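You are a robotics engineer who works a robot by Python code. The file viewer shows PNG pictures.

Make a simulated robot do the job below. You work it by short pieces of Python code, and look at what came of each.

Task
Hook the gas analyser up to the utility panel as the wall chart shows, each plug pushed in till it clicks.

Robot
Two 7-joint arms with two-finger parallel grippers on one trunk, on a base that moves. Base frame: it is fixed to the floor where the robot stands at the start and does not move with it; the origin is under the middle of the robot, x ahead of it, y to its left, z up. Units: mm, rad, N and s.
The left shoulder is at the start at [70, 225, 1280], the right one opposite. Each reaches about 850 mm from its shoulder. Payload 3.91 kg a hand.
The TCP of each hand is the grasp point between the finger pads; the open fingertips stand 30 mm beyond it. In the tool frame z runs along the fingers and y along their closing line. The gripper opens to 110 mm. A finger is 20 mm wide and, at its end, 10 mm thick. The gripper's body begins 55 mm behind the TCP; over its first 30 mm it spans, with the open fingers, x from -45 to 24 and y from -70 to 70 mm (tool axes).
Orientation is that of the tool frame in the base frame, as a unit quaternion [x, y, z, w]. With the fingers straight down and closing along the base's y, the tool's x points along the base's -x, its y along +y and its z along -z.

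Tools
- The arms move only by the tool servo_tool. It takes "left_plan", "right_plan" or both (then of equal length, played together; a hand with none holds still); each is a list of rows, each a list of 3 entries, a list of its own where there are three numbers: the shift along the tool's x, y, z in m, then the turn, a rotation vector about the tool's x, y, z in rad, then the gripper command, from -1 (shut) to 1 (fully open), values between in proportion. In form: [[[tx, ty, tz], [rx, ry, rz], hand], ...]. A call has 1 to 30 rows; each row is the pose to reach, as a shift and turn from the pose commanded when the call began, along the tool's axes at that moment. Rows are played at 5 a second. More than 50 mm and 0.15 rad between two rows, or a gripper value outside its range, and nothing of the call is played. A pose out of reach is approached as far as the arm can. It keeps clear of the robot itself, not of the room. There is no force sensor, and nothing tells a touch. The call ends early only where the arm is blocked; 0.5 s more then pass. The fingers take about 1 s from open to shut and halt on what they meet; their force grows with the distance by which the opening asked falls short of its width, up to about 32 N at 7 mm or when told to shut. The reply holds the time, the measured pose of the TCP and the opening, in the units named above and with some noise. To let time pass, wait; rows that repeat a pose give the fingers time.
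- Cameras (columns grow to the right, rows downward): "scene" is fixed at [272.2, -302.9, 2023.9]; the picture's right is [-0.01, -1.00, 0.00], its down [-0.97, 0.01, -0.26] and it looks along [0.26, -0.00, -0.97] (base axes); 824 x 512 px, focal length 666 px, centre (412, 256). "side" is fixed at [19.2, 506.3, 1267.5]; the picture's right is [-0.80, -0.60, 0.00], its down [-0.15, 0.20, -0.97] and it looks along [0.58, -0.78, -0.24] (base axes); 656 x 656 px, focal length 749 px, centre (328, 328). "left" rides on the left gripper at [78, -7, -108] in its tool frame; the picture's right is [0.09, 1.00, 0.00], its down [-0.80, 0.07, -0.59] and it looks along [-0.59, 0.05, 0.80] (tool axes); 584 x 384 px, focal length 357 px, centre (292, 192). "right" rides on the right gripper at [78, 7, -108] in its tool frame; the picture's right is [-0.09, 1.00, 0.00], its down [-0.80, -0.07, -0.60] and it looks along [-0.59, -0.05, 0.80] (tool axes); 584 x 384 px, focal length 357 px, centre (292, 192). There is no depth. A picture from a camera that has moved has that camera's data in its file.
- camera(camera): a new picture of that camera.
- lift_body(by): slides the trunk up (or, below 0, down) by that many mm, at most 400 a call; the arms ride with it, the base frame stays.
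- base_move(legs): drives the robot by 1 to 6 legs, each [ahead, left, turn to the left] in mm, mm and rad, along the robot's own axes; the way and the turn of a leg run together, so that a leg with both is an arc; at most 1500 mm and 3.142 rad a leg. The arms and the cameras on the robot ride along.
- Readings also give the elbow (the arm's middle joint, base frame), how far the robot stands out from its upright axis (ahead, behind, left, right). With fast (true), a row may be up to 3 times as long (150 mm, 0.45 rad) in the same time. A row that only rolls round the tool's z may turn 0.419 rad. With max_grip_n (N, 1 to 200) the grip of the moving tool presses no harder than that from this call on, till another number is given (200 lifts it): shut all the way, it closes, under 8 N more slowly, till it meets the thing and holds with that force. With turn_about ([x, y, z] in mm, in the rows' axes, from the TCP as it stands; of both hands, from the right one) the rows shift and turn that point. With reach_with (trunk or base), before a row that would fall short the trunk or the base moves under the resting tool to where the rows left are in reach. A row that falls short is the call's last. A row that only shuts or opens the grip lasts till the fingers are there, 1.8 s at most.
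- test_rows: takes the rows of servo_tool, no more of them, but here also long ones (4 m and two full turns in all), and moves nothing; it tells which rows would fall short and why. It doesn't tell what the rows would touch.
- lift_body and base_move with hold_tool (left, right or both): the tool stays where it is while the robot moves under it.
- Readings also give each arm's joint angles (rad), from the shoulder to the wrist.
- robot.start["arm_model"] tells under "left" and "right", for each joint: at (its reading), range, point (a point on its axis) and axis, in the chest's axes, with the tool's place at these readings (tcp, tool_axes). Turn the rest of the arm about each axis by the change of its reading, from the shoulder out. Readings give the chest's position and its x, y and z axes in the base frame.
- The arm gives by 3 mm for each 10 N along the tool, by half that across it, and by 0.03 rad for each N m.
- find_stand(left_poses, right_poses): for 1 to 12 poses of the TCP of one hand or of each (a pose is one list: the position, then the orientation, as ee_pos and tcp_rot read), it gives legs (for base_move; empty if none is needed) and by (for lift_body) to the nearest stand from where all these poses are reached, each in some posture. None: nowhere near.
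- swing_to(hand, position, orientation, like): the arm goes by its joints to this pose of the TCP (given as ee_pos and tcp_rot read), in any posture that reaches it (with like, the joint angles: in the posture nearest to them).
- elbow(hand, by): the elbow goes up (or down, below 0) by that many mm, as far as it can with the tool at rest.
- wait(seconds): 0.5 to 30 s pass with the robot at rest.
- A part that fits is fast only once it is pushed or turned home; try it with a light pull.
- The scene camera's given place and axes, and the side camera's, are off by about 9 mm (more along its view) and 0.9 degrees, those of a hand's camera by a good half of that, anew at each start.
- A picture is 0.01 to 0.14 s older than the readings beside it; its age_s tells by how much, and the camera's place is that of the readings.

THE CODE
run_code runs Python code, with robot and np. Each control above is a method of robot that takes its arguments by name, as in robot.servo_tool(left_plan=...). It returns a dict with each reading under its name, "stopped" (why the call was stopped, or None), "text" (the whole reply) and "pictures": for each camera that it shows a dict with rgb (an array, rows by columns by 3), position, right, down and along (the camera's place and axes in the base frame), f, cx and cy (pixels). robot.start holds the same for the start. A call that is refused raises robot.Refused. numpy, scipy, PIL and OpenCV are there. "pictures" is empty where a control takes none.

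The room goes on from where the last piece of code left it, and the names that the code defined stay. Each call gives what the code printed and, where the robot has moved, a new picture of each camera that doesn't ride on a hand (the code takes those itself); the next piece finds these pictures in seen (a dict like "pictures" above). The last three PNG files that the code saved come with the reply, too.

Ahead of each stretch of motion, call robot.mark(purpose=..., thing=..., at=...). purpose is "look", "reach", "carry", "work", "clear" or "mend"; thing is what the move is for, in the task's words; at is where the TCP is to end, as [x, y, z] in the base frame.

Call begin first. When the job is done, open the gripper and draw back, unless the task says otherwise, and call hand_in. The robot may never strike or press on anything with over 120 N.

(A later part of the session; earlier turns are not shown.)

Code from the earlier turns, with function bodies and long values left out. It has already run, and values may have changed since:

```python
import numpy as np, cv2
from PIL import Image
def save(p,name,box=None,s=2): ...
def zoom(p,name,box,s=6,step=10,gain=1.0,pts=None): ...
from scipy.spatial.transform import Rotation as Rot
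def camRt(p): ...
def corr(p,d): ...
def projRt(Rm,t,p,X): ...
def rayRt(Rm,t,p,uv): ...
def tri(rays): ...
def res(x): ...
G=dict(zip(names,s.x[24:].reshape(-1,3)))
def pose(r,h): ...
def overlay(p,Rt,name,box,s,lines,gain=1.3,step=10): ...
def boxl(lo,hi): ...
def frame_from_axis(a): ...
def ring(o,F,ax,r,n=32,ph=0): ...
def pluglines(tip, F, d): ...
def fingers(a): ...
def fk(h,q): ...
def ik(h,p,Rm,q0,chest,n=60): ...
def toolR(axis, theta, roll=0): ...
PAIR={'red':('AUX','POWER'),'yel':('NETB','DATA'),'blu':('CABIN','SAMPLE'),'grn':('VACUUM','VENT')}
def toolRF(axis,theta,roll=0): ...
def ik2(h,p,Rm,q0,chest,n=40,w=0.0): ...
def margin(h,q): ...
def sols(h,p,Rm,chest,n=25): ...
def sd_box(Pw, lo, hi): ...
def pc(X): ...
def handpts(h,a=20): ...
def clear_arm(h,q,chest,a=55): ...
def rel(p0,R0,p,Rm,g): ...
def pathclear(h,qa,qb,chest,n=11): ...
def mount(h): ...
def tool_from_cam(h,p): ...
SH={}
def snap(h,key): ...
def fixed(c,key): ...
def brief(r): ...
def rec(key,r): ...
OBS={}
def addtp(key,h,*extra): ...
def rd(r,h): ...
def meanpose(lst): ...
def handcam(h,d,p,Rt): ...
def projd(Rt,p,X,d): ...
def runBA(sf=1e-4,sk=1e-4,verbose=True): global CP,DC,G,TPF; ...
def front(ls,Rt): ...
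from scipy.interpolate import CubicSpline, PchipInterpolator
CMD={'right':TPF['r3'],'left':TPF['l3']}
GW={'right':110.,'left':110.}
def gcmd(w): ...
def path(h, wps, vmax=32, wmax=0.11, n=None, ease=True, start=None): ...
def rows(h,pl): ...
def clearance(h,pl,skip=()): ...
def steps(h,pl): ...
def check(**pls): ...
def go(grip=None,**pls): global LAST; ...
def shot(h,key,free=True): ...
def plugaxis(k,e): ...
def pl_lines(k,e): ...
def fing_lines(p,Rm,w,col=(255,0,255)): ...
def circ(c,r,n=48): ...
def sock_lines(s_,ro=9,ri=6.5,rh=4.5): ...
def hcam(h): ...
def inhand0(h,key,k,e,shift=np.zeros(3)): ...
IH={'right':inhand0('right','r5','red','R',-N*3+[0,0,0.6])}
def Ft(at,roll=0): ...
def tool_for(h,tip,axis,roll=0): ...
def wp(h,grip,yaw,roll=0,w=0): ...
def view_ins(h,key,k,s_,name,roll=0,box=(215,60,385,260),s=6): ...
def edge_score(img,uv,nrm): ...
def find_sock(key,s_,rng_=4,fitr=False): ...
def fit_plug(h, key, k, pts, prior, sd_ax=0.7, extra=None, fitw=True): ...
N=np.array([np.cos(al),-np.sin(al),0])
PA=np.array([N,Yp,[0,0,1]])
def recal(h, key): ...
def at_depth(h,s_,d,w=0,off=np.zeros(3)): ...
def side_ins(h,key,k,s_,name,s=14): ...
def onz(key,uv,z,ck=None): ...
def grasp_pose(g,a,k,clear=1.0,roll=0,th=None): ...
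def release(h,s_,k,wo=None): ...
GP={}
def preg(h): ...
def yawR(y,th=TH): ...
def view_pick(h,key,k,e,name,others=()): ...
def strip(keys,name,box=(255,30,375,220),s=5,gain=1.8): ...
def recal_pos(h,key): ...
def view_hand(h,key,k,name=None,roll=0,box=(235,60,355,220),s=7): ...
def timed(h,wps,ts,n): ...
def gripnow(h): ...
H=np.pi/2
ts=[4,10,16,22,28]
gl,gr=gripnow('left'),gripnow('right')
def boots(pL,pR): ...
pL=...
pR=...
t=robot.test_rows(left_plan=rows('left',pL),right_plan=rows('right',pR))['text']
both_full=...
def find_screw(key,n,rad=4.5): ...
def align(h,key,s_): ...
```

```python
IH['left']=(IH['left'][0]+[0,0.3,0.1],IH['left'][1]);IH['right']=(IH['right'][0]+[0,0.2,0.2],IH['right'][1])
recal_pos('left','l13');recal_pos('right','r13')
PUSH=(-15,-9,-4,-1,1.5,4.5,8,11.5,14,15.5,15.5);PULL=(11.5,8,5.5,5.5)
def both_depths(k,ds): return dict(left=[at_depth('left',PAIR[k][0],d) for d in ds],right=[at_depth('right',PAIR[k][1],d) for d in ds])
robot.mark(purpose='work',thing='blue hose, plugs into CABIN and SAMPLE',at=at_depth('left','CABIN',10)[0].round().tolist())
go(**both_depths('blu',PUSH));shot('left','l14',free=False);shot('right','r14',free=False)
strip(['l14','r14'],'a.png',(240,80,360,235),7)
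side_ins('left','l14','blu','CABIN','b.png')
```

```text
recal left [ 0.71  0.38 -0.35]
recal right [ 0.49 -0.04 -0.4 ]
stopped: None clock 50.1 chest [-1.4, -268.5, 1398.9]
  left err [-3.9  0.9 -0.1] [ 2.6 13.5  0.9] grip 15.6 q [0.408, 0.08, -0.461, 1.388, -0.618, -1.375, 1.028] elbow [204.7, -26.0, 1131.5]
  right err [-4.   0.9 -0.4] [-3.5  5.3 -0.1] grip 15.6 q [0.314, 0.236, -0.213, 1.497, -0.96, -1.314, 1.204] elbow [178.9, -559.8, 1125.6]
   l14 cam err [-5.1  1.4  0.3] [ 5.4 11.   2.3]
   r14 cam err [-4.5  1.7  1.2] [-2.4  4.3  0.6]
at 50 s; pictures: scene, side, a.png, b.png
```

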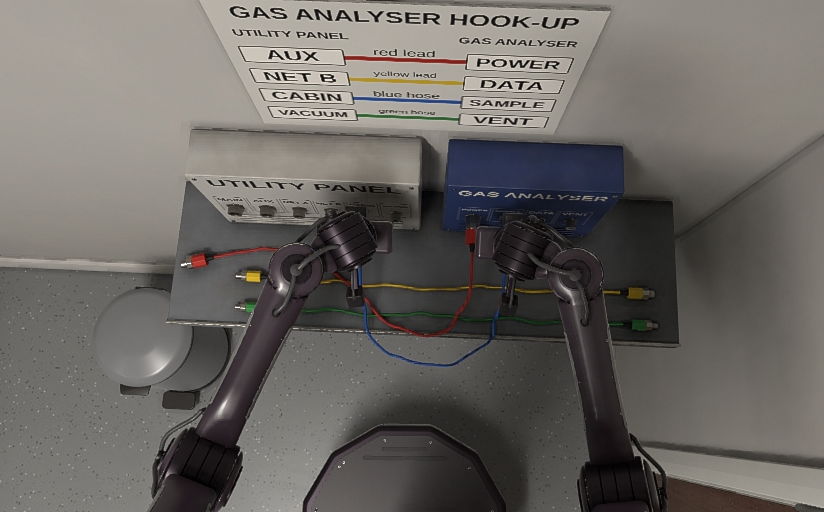

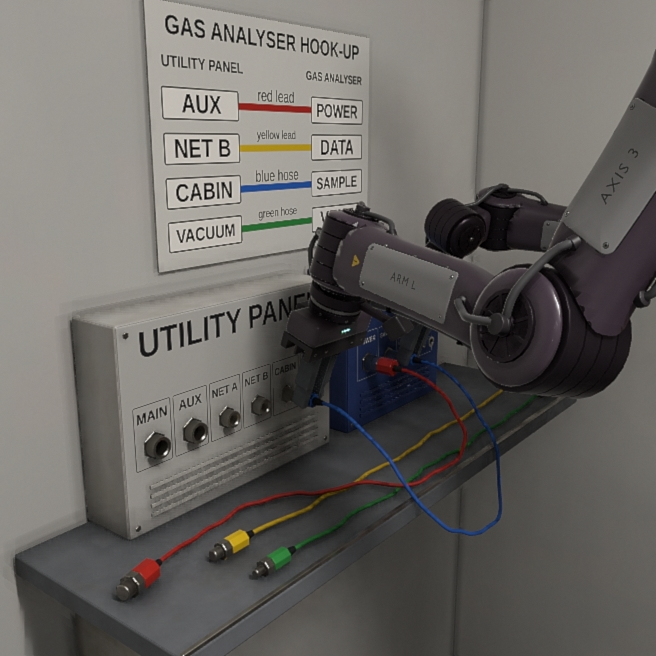

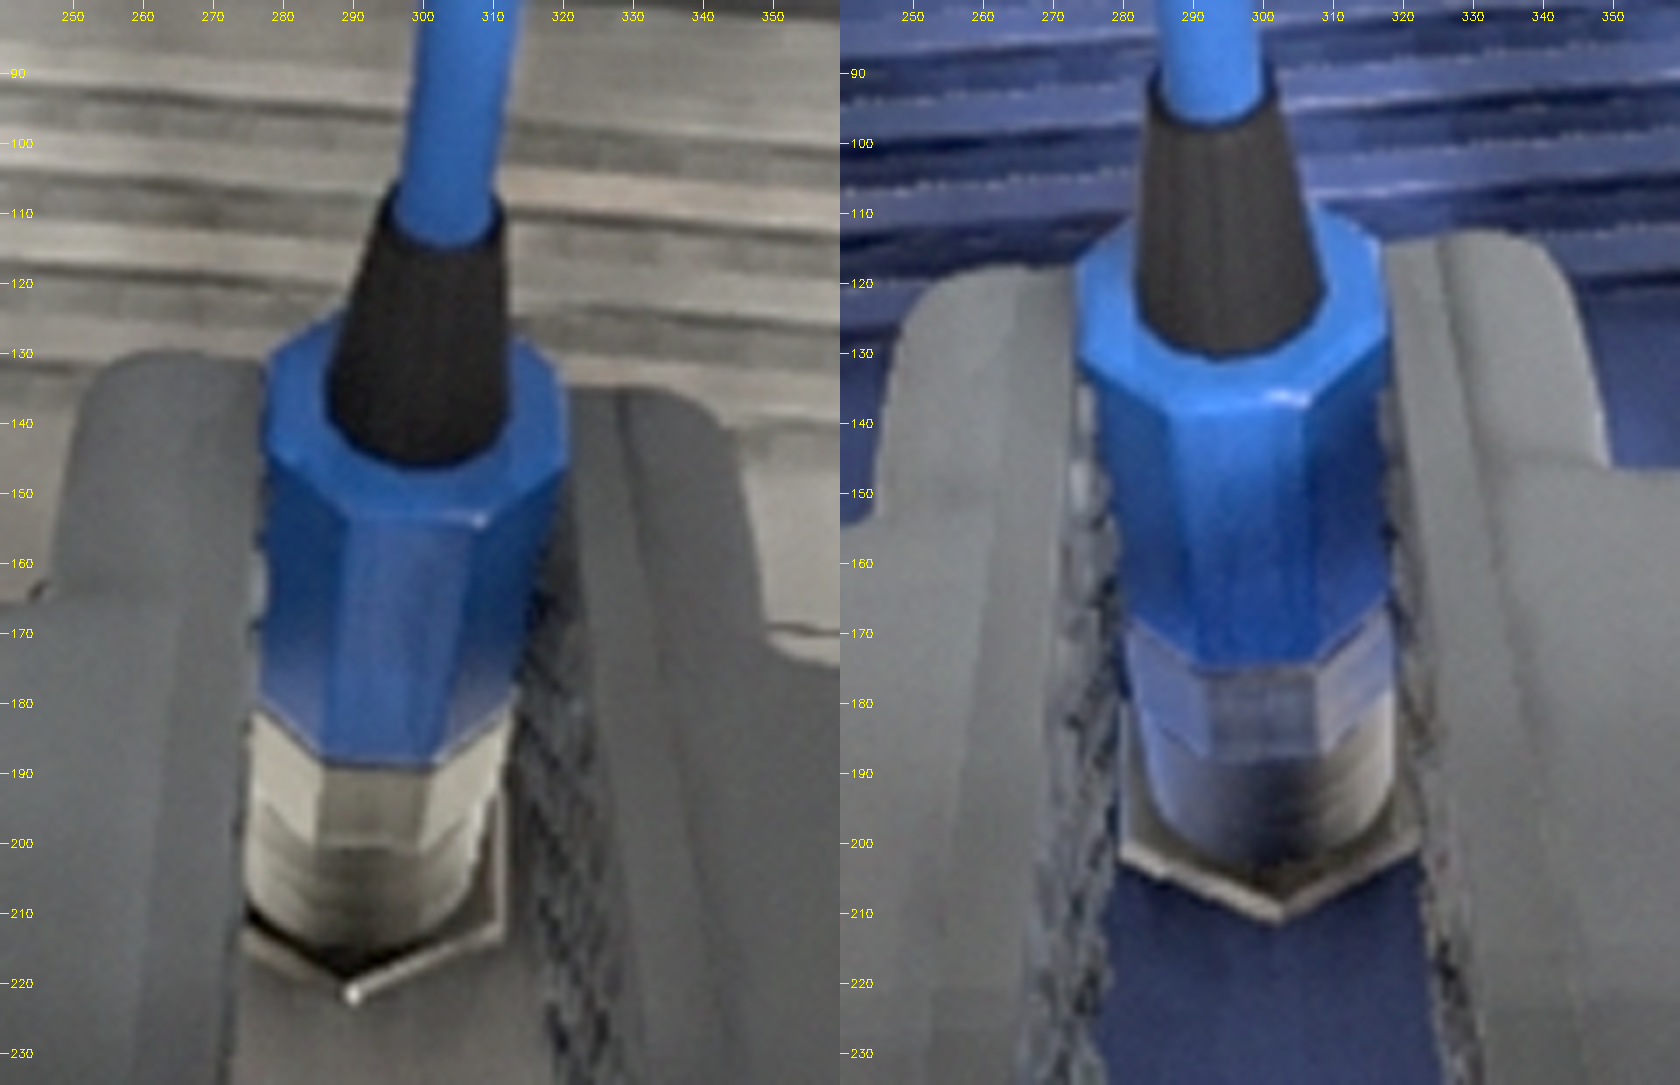

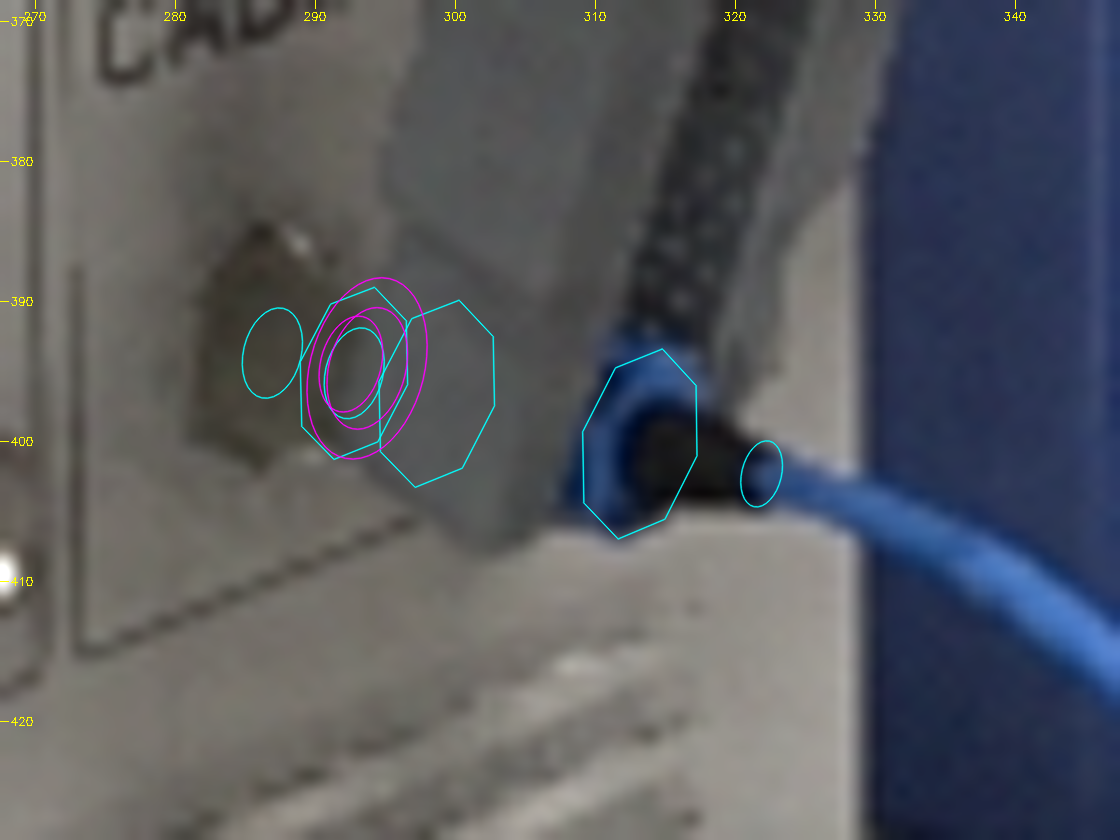

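```python
go(**both_depths('blu',PULL));shot('left','l15',free=False);shot('right','r15',free=False)
strip(['l14','l15','r14','r15'],'a.png',(260,120,335,235),6)
```

```text
stopped: None clock 51.0 chest [10.4, -268.3, 1398.6]
  left err [ 5.7  0.6 -0.6] [-4.3 -0.5  3.8] grip 15.6 q [0.377, 0.101, -0.469, 1.445, -0.613, -1.375, 1.04] elbow [196.2, -22.6, 1129.9]
  right err [ 5.6  0.5 -0.9] [ 2.1 -8.9  0.9] grip 15.6 q [0.278, 0.25, -0.213, 1.555, -0.955, -1.309, 1.215] elbow [170.6, -563.6, 1124.3]
   l15 cam err [6.  0.8 0.4] [-2.  -2.5  4.9]
   r15 cam err [ 4.6  0.8 -0.8] [  2.6 -10.9   0.5]
at 51 s; pictures: scene, side, a.png
```

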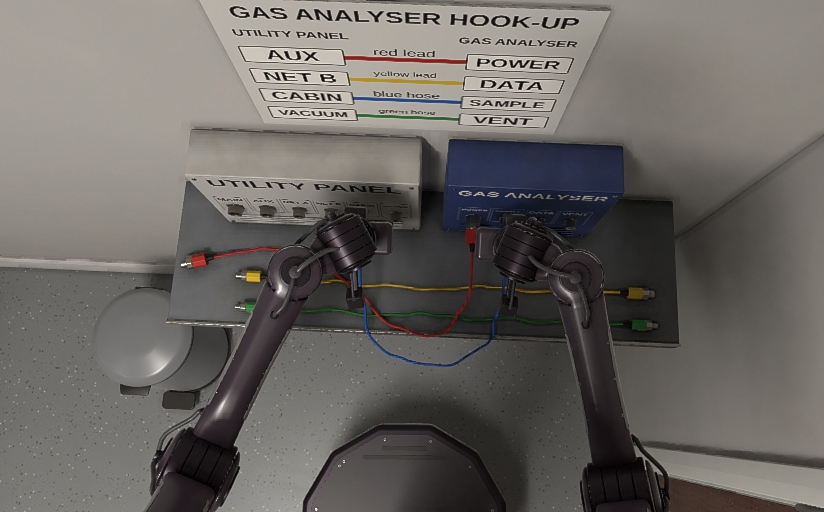

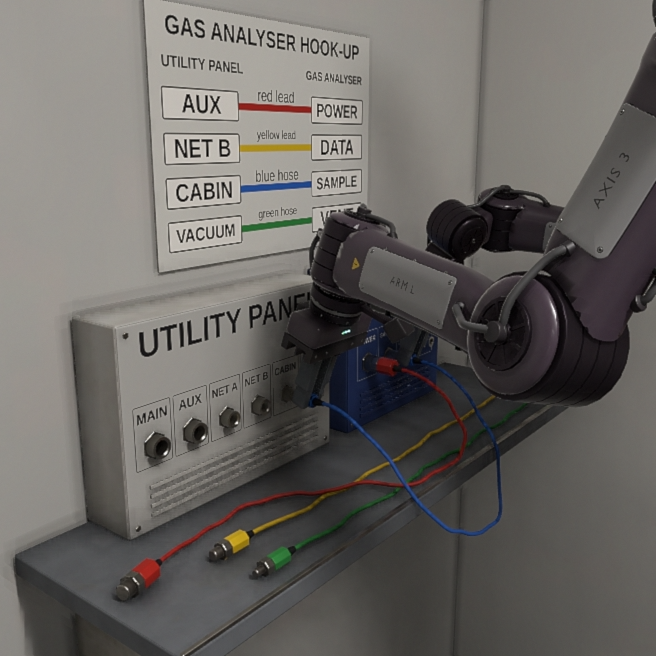

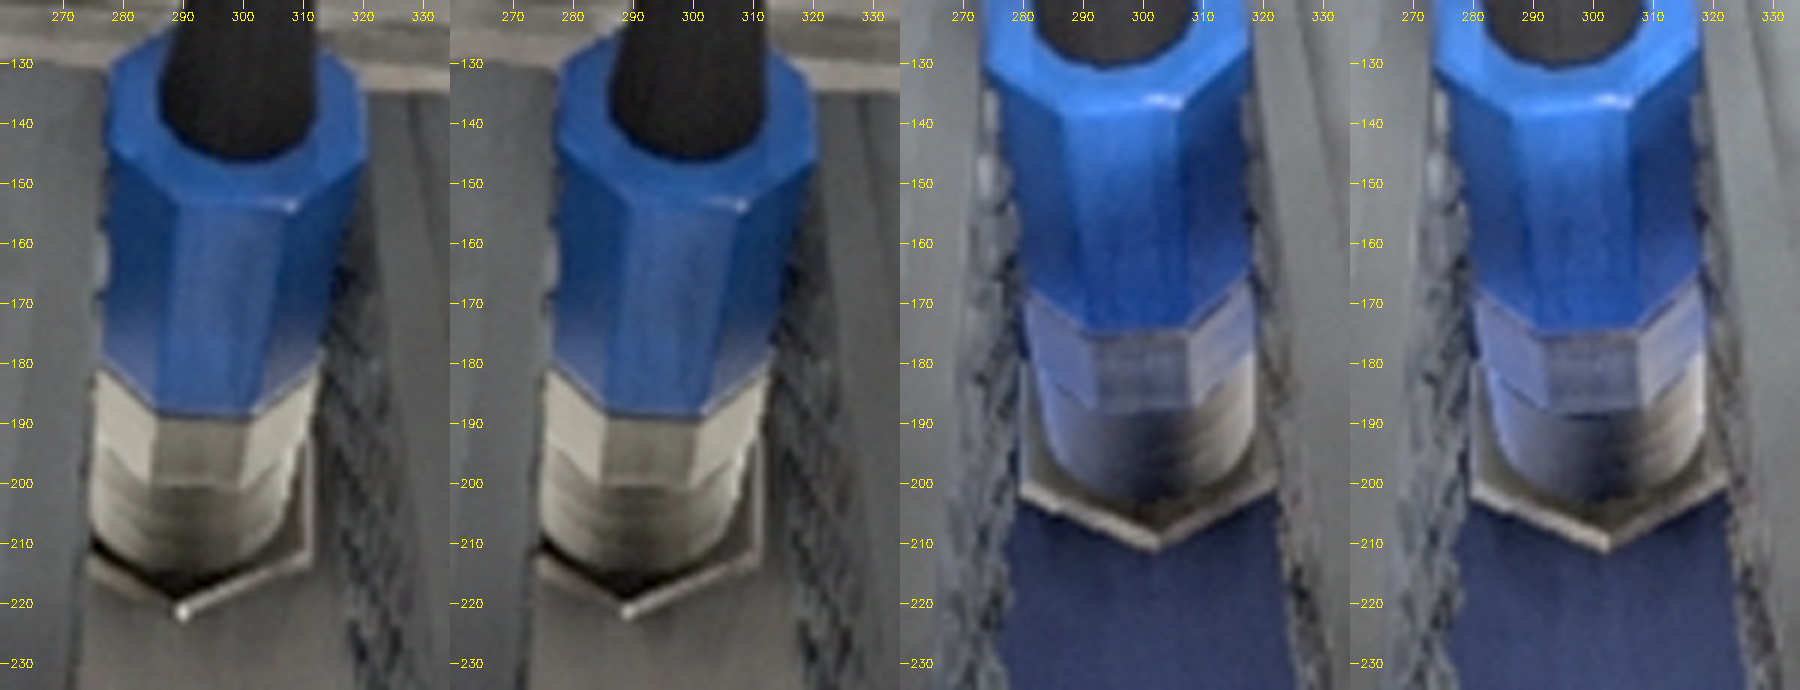

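```python
def release(h,s_,wo,d=11):
    p,Rm,_=at_depth(h,s_,d)
    pl=[(p,Rm,0),(p,Rm,wo)]
    pl+=path(h,[(p-Rm[:,2]*22,Rm,wo),(p-Rm[:,2]*45-N*22,Rm,wo)],start=(p,Rm,wo),vmax=20,n=4)
    return pl
pls=dict(left=release('left','CABIN',30),right=release('right','SAMPLE',30))
robot.mark(purpose='clear',thing='blue hose, plugs in CABIN and SAMPLE',at=pls['left'][-1][0].round().tolist())
go(**pls);shot('left','l16');shot('right','r16');both_full('l16','r16','a.png')
fixed('scene','scene16');fixed('side','side16')
ls=sum([pl_lines(k,e) for k in('yel','grn') for e in 'LR'],[])
overlay(SH['side16'],CP['side0'],'b.png',(100,480,320,620),6,ls)
overlay(SH['scene16'],CP['scene0'],'c.png',(590,270,690,345),10,ls)
```

```text
stopped: None clock 53.1 chest [5.3, -268.3, 1399.3]
  left err [0.4 2.2 0.3] [-1.4 -4.9 -1.8] grip 30.5 q [0.264, 0.035, -0.358, 1.655, -0.693, -1.545, 1.012] elbow [166.6, -38.2, 1113.5]
  right err [ 0.2 -0.  -1.3] [ 2.6 -3.  -1.1] grip 30.7 q [0.187, 0.017, 0.049, 1.731, -1.189, -1.555, 1.182] elbow [147.9, -497.0, 1108.1]
   l16 cam err [-0.1  3.   1. ] [-1.4 -3.6 -3.2]
   r16 cam err [ 0.   0.3 -0.3] [ 4.7 -1.5  1.3]
at 53 s; pictures: scene, side, a.png, b.png, c.png
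```

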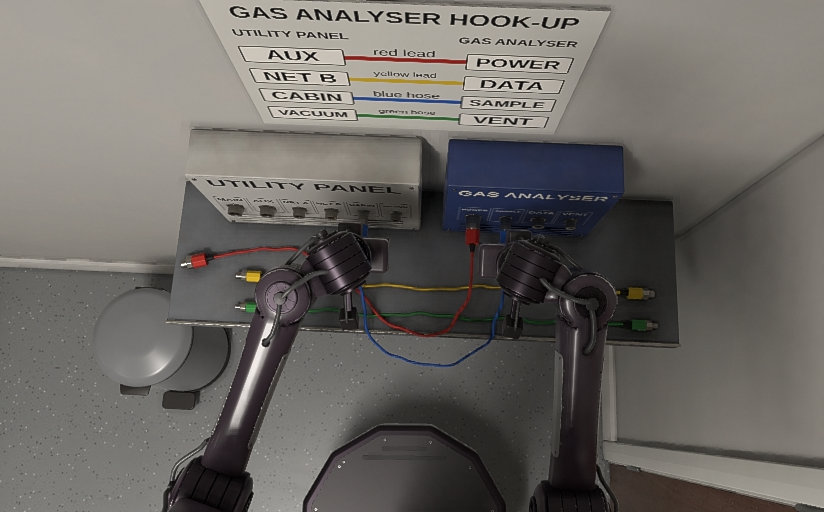

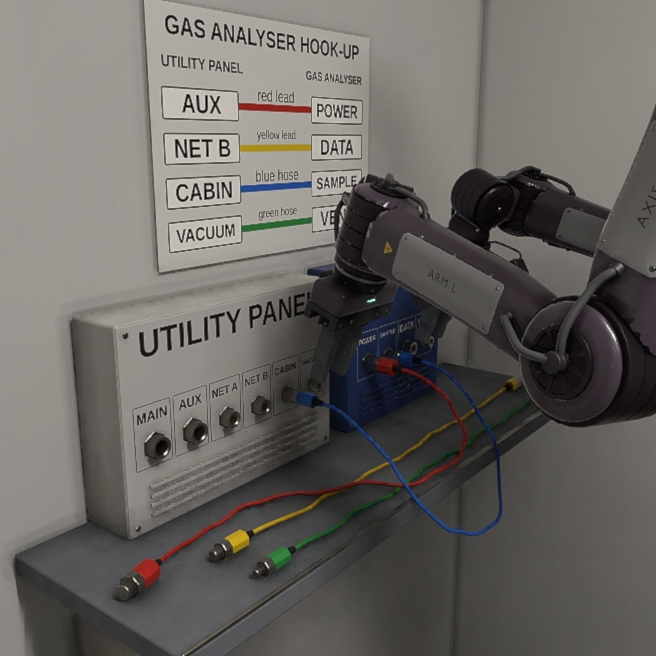

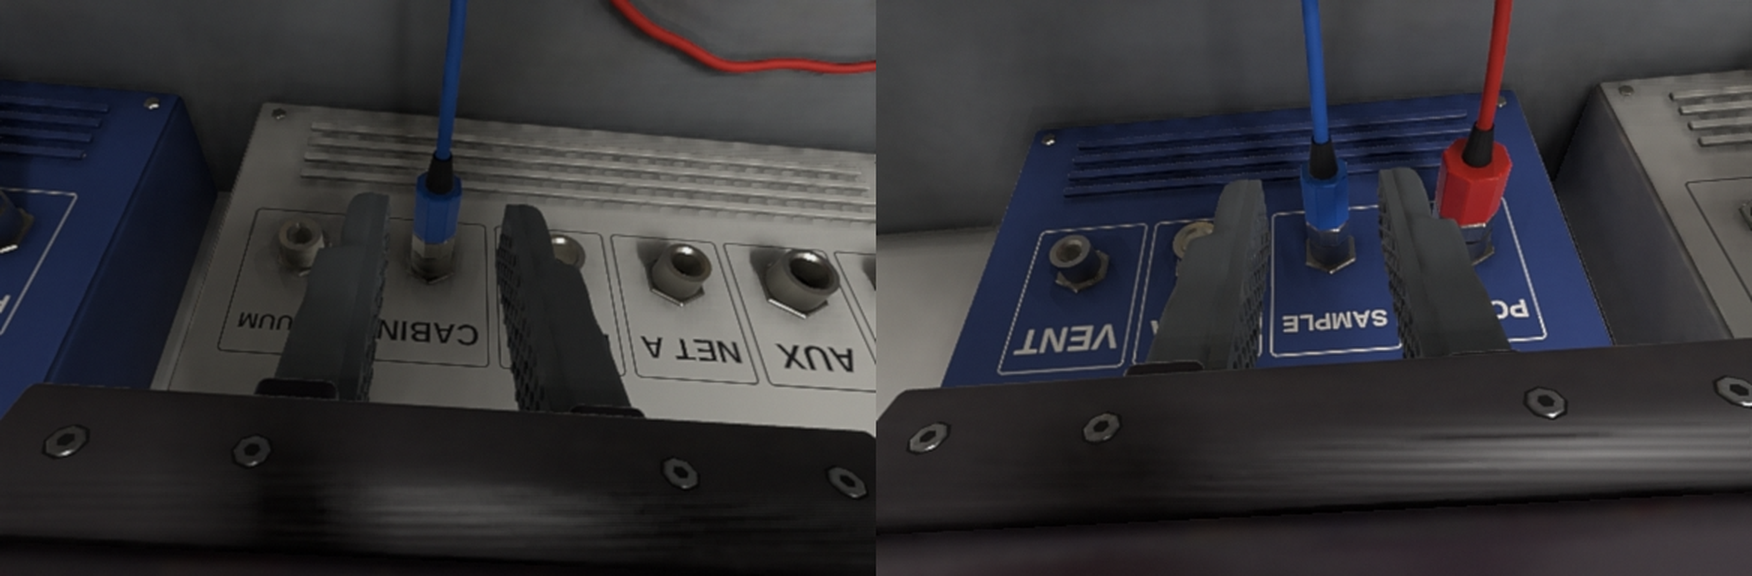

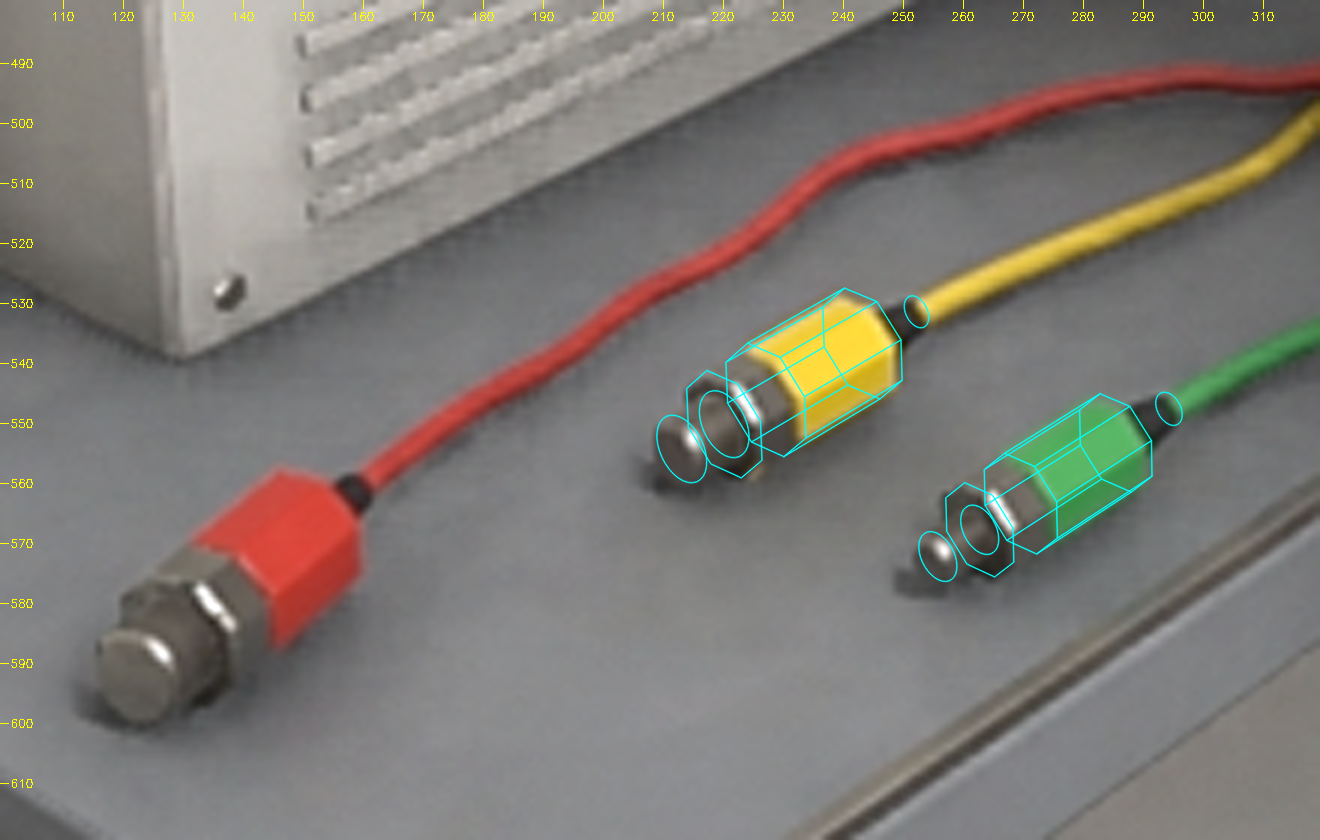

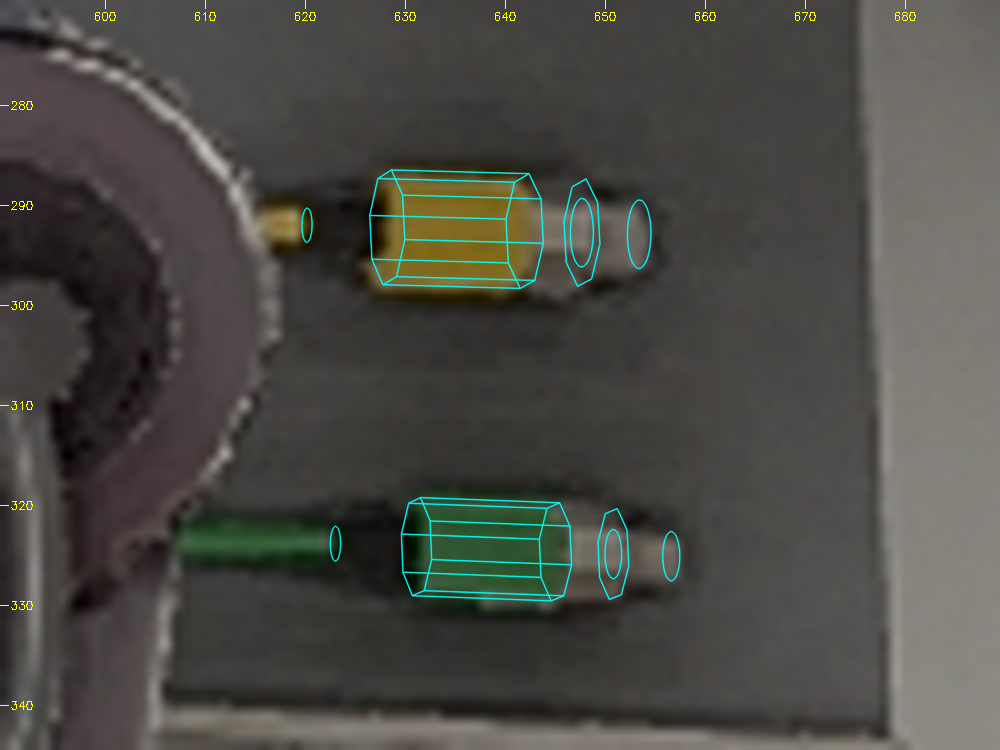

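```python
for h,e in(('left','L'),('right','R')):
    g,a=plugaxis('yel',e);p,Rm=grasp_pose(g,a,'yel');GP[h]=(p,Rm,a);print(h,g,a,p)
ts=[8,15,20]
pL=timed('left',[(np.array([505,-115,1008.]),yawR(0.75),30),(preg('left')[0]+[-3,-10,36],yawR(H-0.08),30),(*preg('left'),30)],ts,20)
pR=timed('right',[(np.array([495,-560,1008.]),yawR(-0.75),30),(preg('right')[0]+[-1,12,36],yawR(-H+0.08),30),(*preg('right'),30)],ts,20)
def ready(**pls):
    ok=True
    for h,pl in pls.items():
        st=steps(h,pl);cl=clearance(h,pl);print(h,len(pl),st,cl);ok&=st[0]<48 and st[1]<0.148 and all(v[0]>4 for v in cl.values())
    t=robot.test_rows(**{h+'_plan':rows(h,pl) for h,pl in pls.items()})['text'];print(t);return ok and t.startswith('every')
if ready(left=pL,right=pR):
    robot.mark(purpose='reach',thing='yellow lead, both plugs',at=GP['left'][0].round().tolist())
    go(left=pL,right=pR);shot('left','l17');shot('right','r17')
    view_pick('left','l17','yel','L','a.png');view_pick('right','r17','yel','R','b.png');both_full('l17','r17','c.png')
```

```text
left [516.24  -8.96 859.5 ] [0.03 1.   0.  ] [516.03 -17.36 882.61]
right [ 491.5  -683.86  859.5 ] [-0.02 -1.    0.  ] [ 491.67 -675.45  882.61]
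left 20 (np.float64(16.4), 0.131) {}
right 20 (np.float64(18.7), 0.134) {}
every row is in reach
stopped: None clock 57.5 chest [5.0, -268.5, 1399.3]
  left err [ 0.6 -1.3  0.6] [ 3.6  2.6 -5.7] grip 30.5 q [0.288, 0.248, -0.419, 1.372, -0.002, -1.655, 1.874] elbow [170.3, 22.2, 1123.2]
  right err [ 1.2  0.6 -0.6] [0.6 1.2 2.9] grip 30.7 q [0.159, 0.365, 0.012, 1.398, -0.431, -1.55, 1.957] elbow [135.2, -599.7, 1126.1]
   l17 cam err [0.2 0.7 0.4] [ 4.4  1.9 -4.1]
   r17 cam err [-0.4 -1.1 -0.3] [-1.3  1.7  1.7]
at 58 s; pictures: scene, side, a.png, b.png, c.png
```

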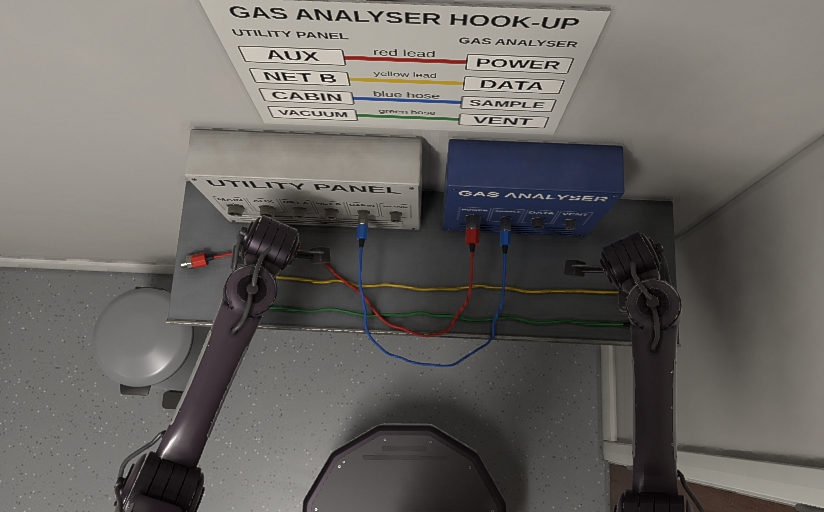

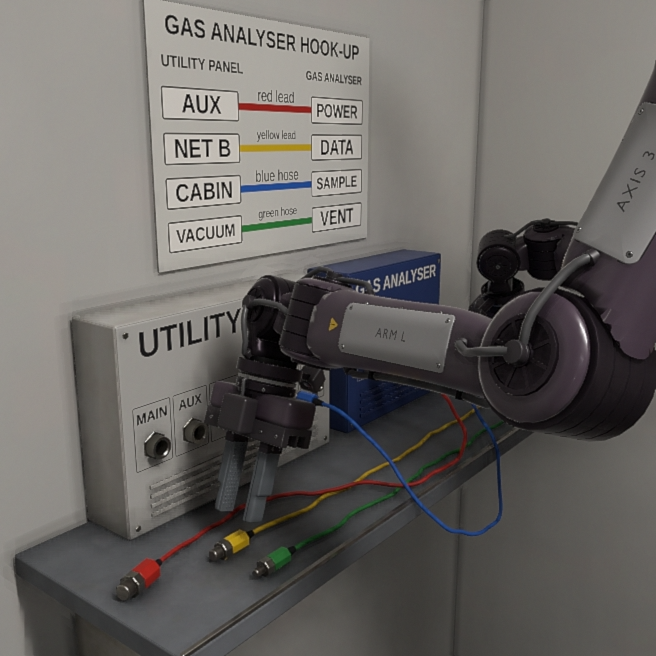

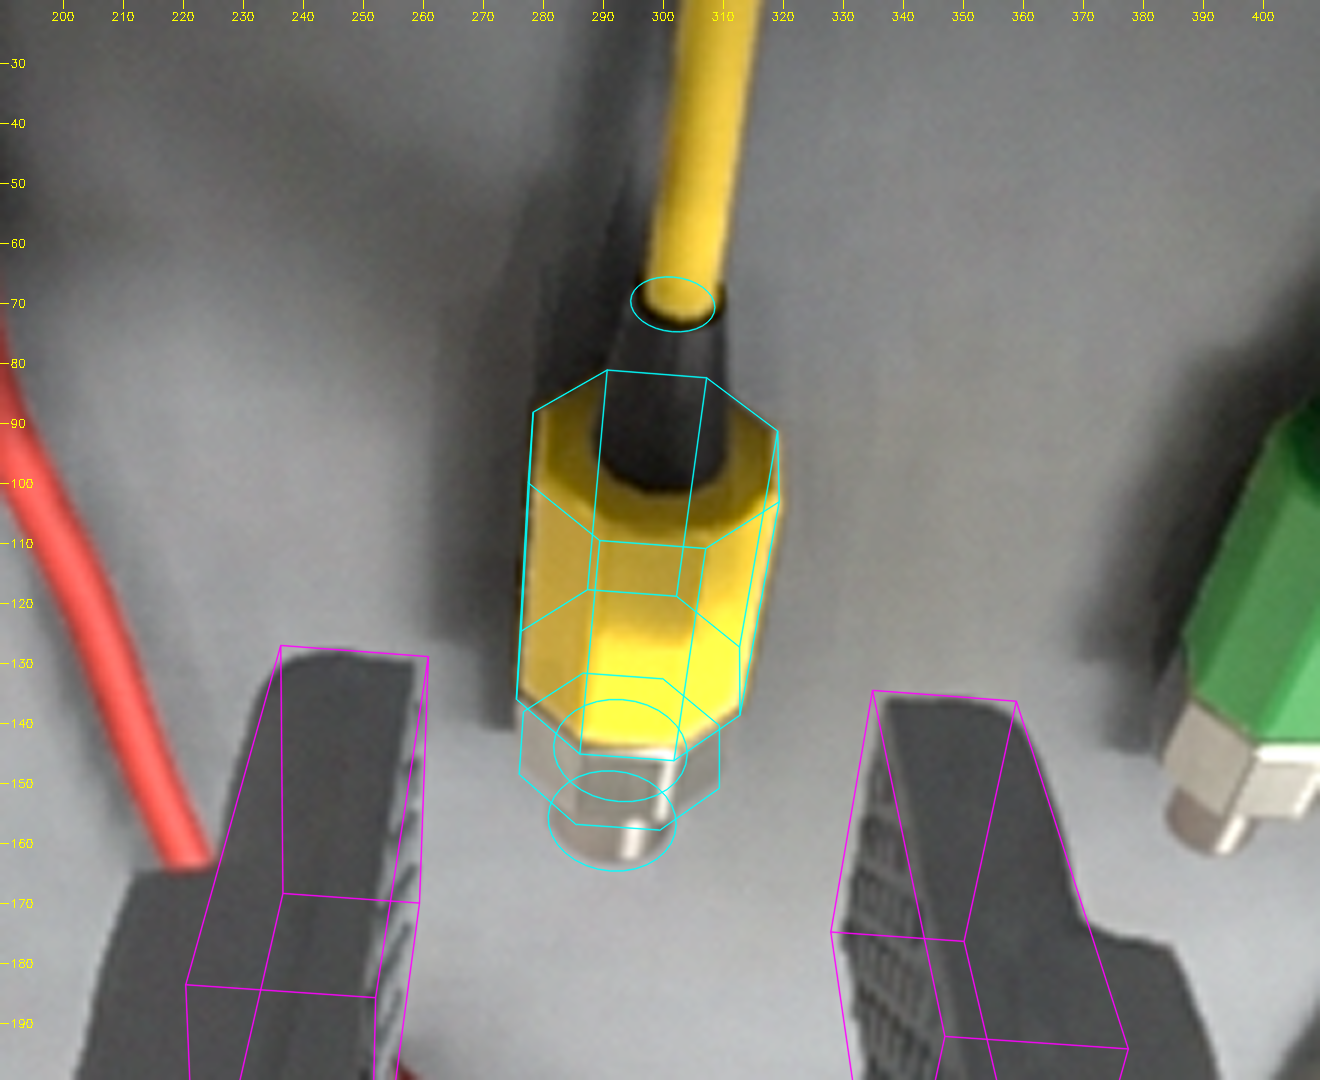

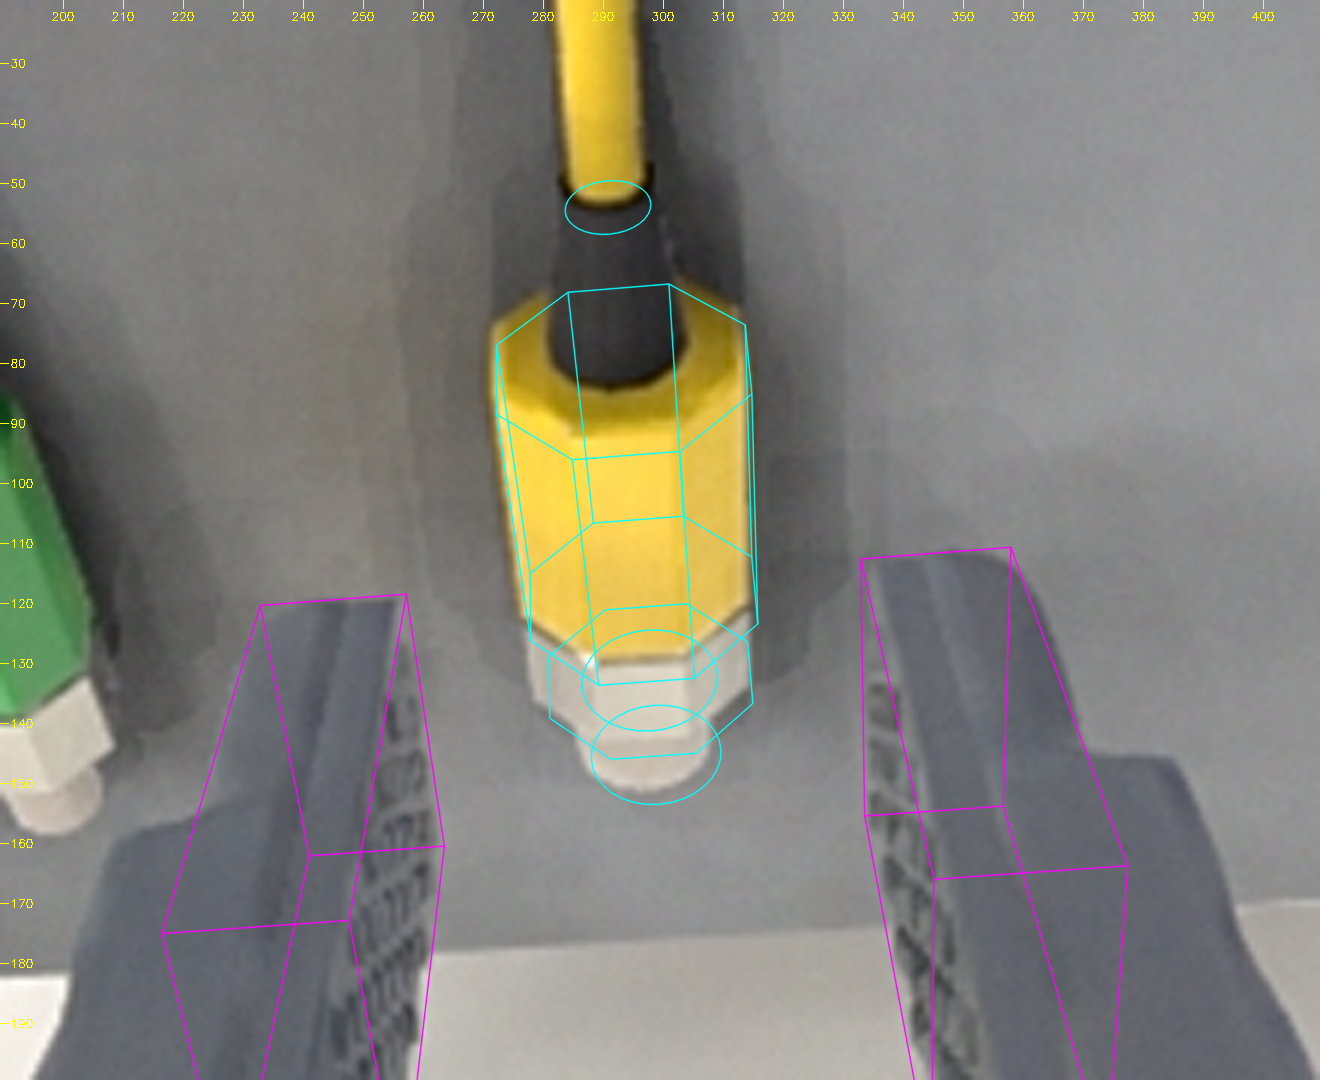

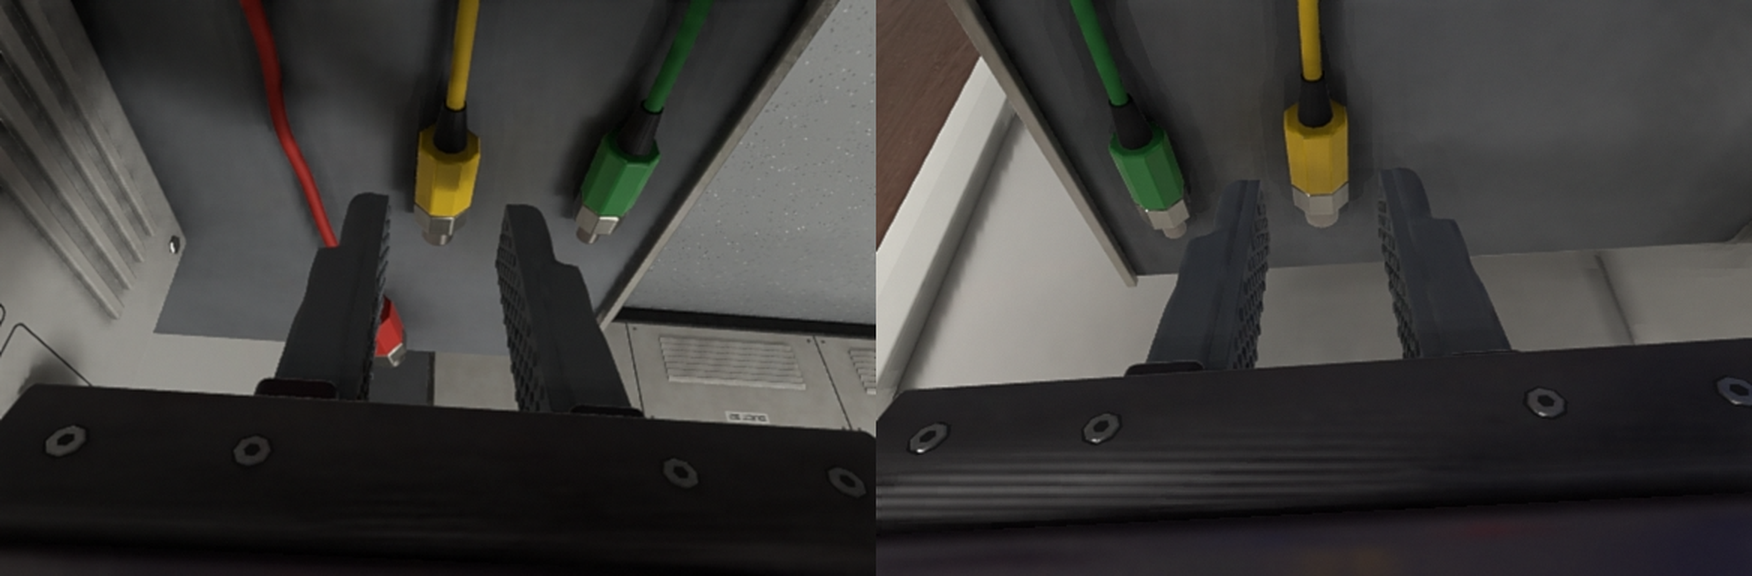

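```python
OBS['l17']={'yelL':(302.8,68.3),'yelLt':(292.3,155.3),'grnLt':(390.8,156.0)}
OBS['r17']={'yelR':(290.5,49.0),'yelRt':(296.8,142.8),'grnRt':(199.3,152.7)}
runBA(verbose=False)
for n in('yelL','yelLt','yelR','yelRt'):print(n,G[n])
recal_pos('left','l17');recal_pos('right','r17')
def descend(k,hs=(('left','L'),('right','R')),wo=30,clear=1.2):
    pls={}
    for h,e in hs:
        g,a=plugaxis(k,e);p,Rm=grasp_pose(g,a,k,clear=clear);GP[h]=(p,Rm,a)
        pl=path(h,[(p+[0,0,14]-a*1.5,Rm,wo),(p,Rm,wo)],n=6)
        pls[h]=[(a_,b_,wo) for a_,b_,c_ in pl]+[(p,Rm,0)]
        print(h,p,clearance(h,pls[h][:-1]))
    return pls
pls=descend('yel')
robot.mark(purpose='reach',thing='yellow lead, both plugs',at=GP['left'][0].round().tolist())
go(**pls);shot('left','l18');shot('right','r18')
IH['left']=inhand0('left','l18','yel','L');IH['right']=inhand0('right','r18','yel','R');print(IH)
Image.fromarray(np.hstack([view_hand('left','l18','yel'),view_hand('right','r18','yel')])).save('a.png')
```

```text
cost 71.58527951364428
scene [4.59 2.29 8.51] [-1.12 -0.93 -0.75] [0. 0.]
side [-0.81  2.74  0.49] [0.34 0.67 0.32] [ 0. -0.]
left [-1.39 -2.27  5.1 ] [ 0.12 -0.22  0.22] [ 0. -0.]
right [-2.91  3.73  7.29] [ 0.05  0.31 -0.23] [-0. -0.]
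yelL [515.37 -35.22 858.9 ]
yelLt [516.9   23.17 858.86]
yelR [ 492.1  -656.83  858.88]
yelRt [ 490.12 -715.45  858.88]
recal left [ 0.39 -0.03  0.36]
recal right [ 0.21 -0.79  0.04]
left [515.83 -17.51 882.81] {'shelf': (1.2, 'f', 5)}
right [ 491.5  -674.66  882.81] {'shelf': (1.2, 'f', 5)}
stopped: None clock 60.0 chest [4.8, -268.4, 1399.8]
  left err [-0.3  1.3 -0.6] [-3.6  3.8 -3.2] grip 17.2 q [0.288, 0.239, -0.419, 1.269, 0.007, -1.553, 1.868] elbow [169.3, 20.7, 1124.2]
  right err [-1.2  0.4 -0. ] [ 0.6 -1.7 -0.4] grip 17.3 q [0.185, 0.403, -0.056, 1.274, -0.459, -1.442, 2.047] elbow [142.2, -609.7, 1130.5]
   l18 cam err [-0.1  1.6  0. ] [-3.4  3.9 -3.1]
   r18 cam err [-1.6  1.  -1.8] [-0.3  0.1 -1.5]
{'right': (array([-30.5 ,   0.  ,  35.46]), array([-0.94,  0.  ,  0.34])), 'left': (array([-29.54,   0.  ,  35.39]), array([-0.94,  0.  ,  0.34]))}
at 60 s; pictures: scene, side, a.png
```

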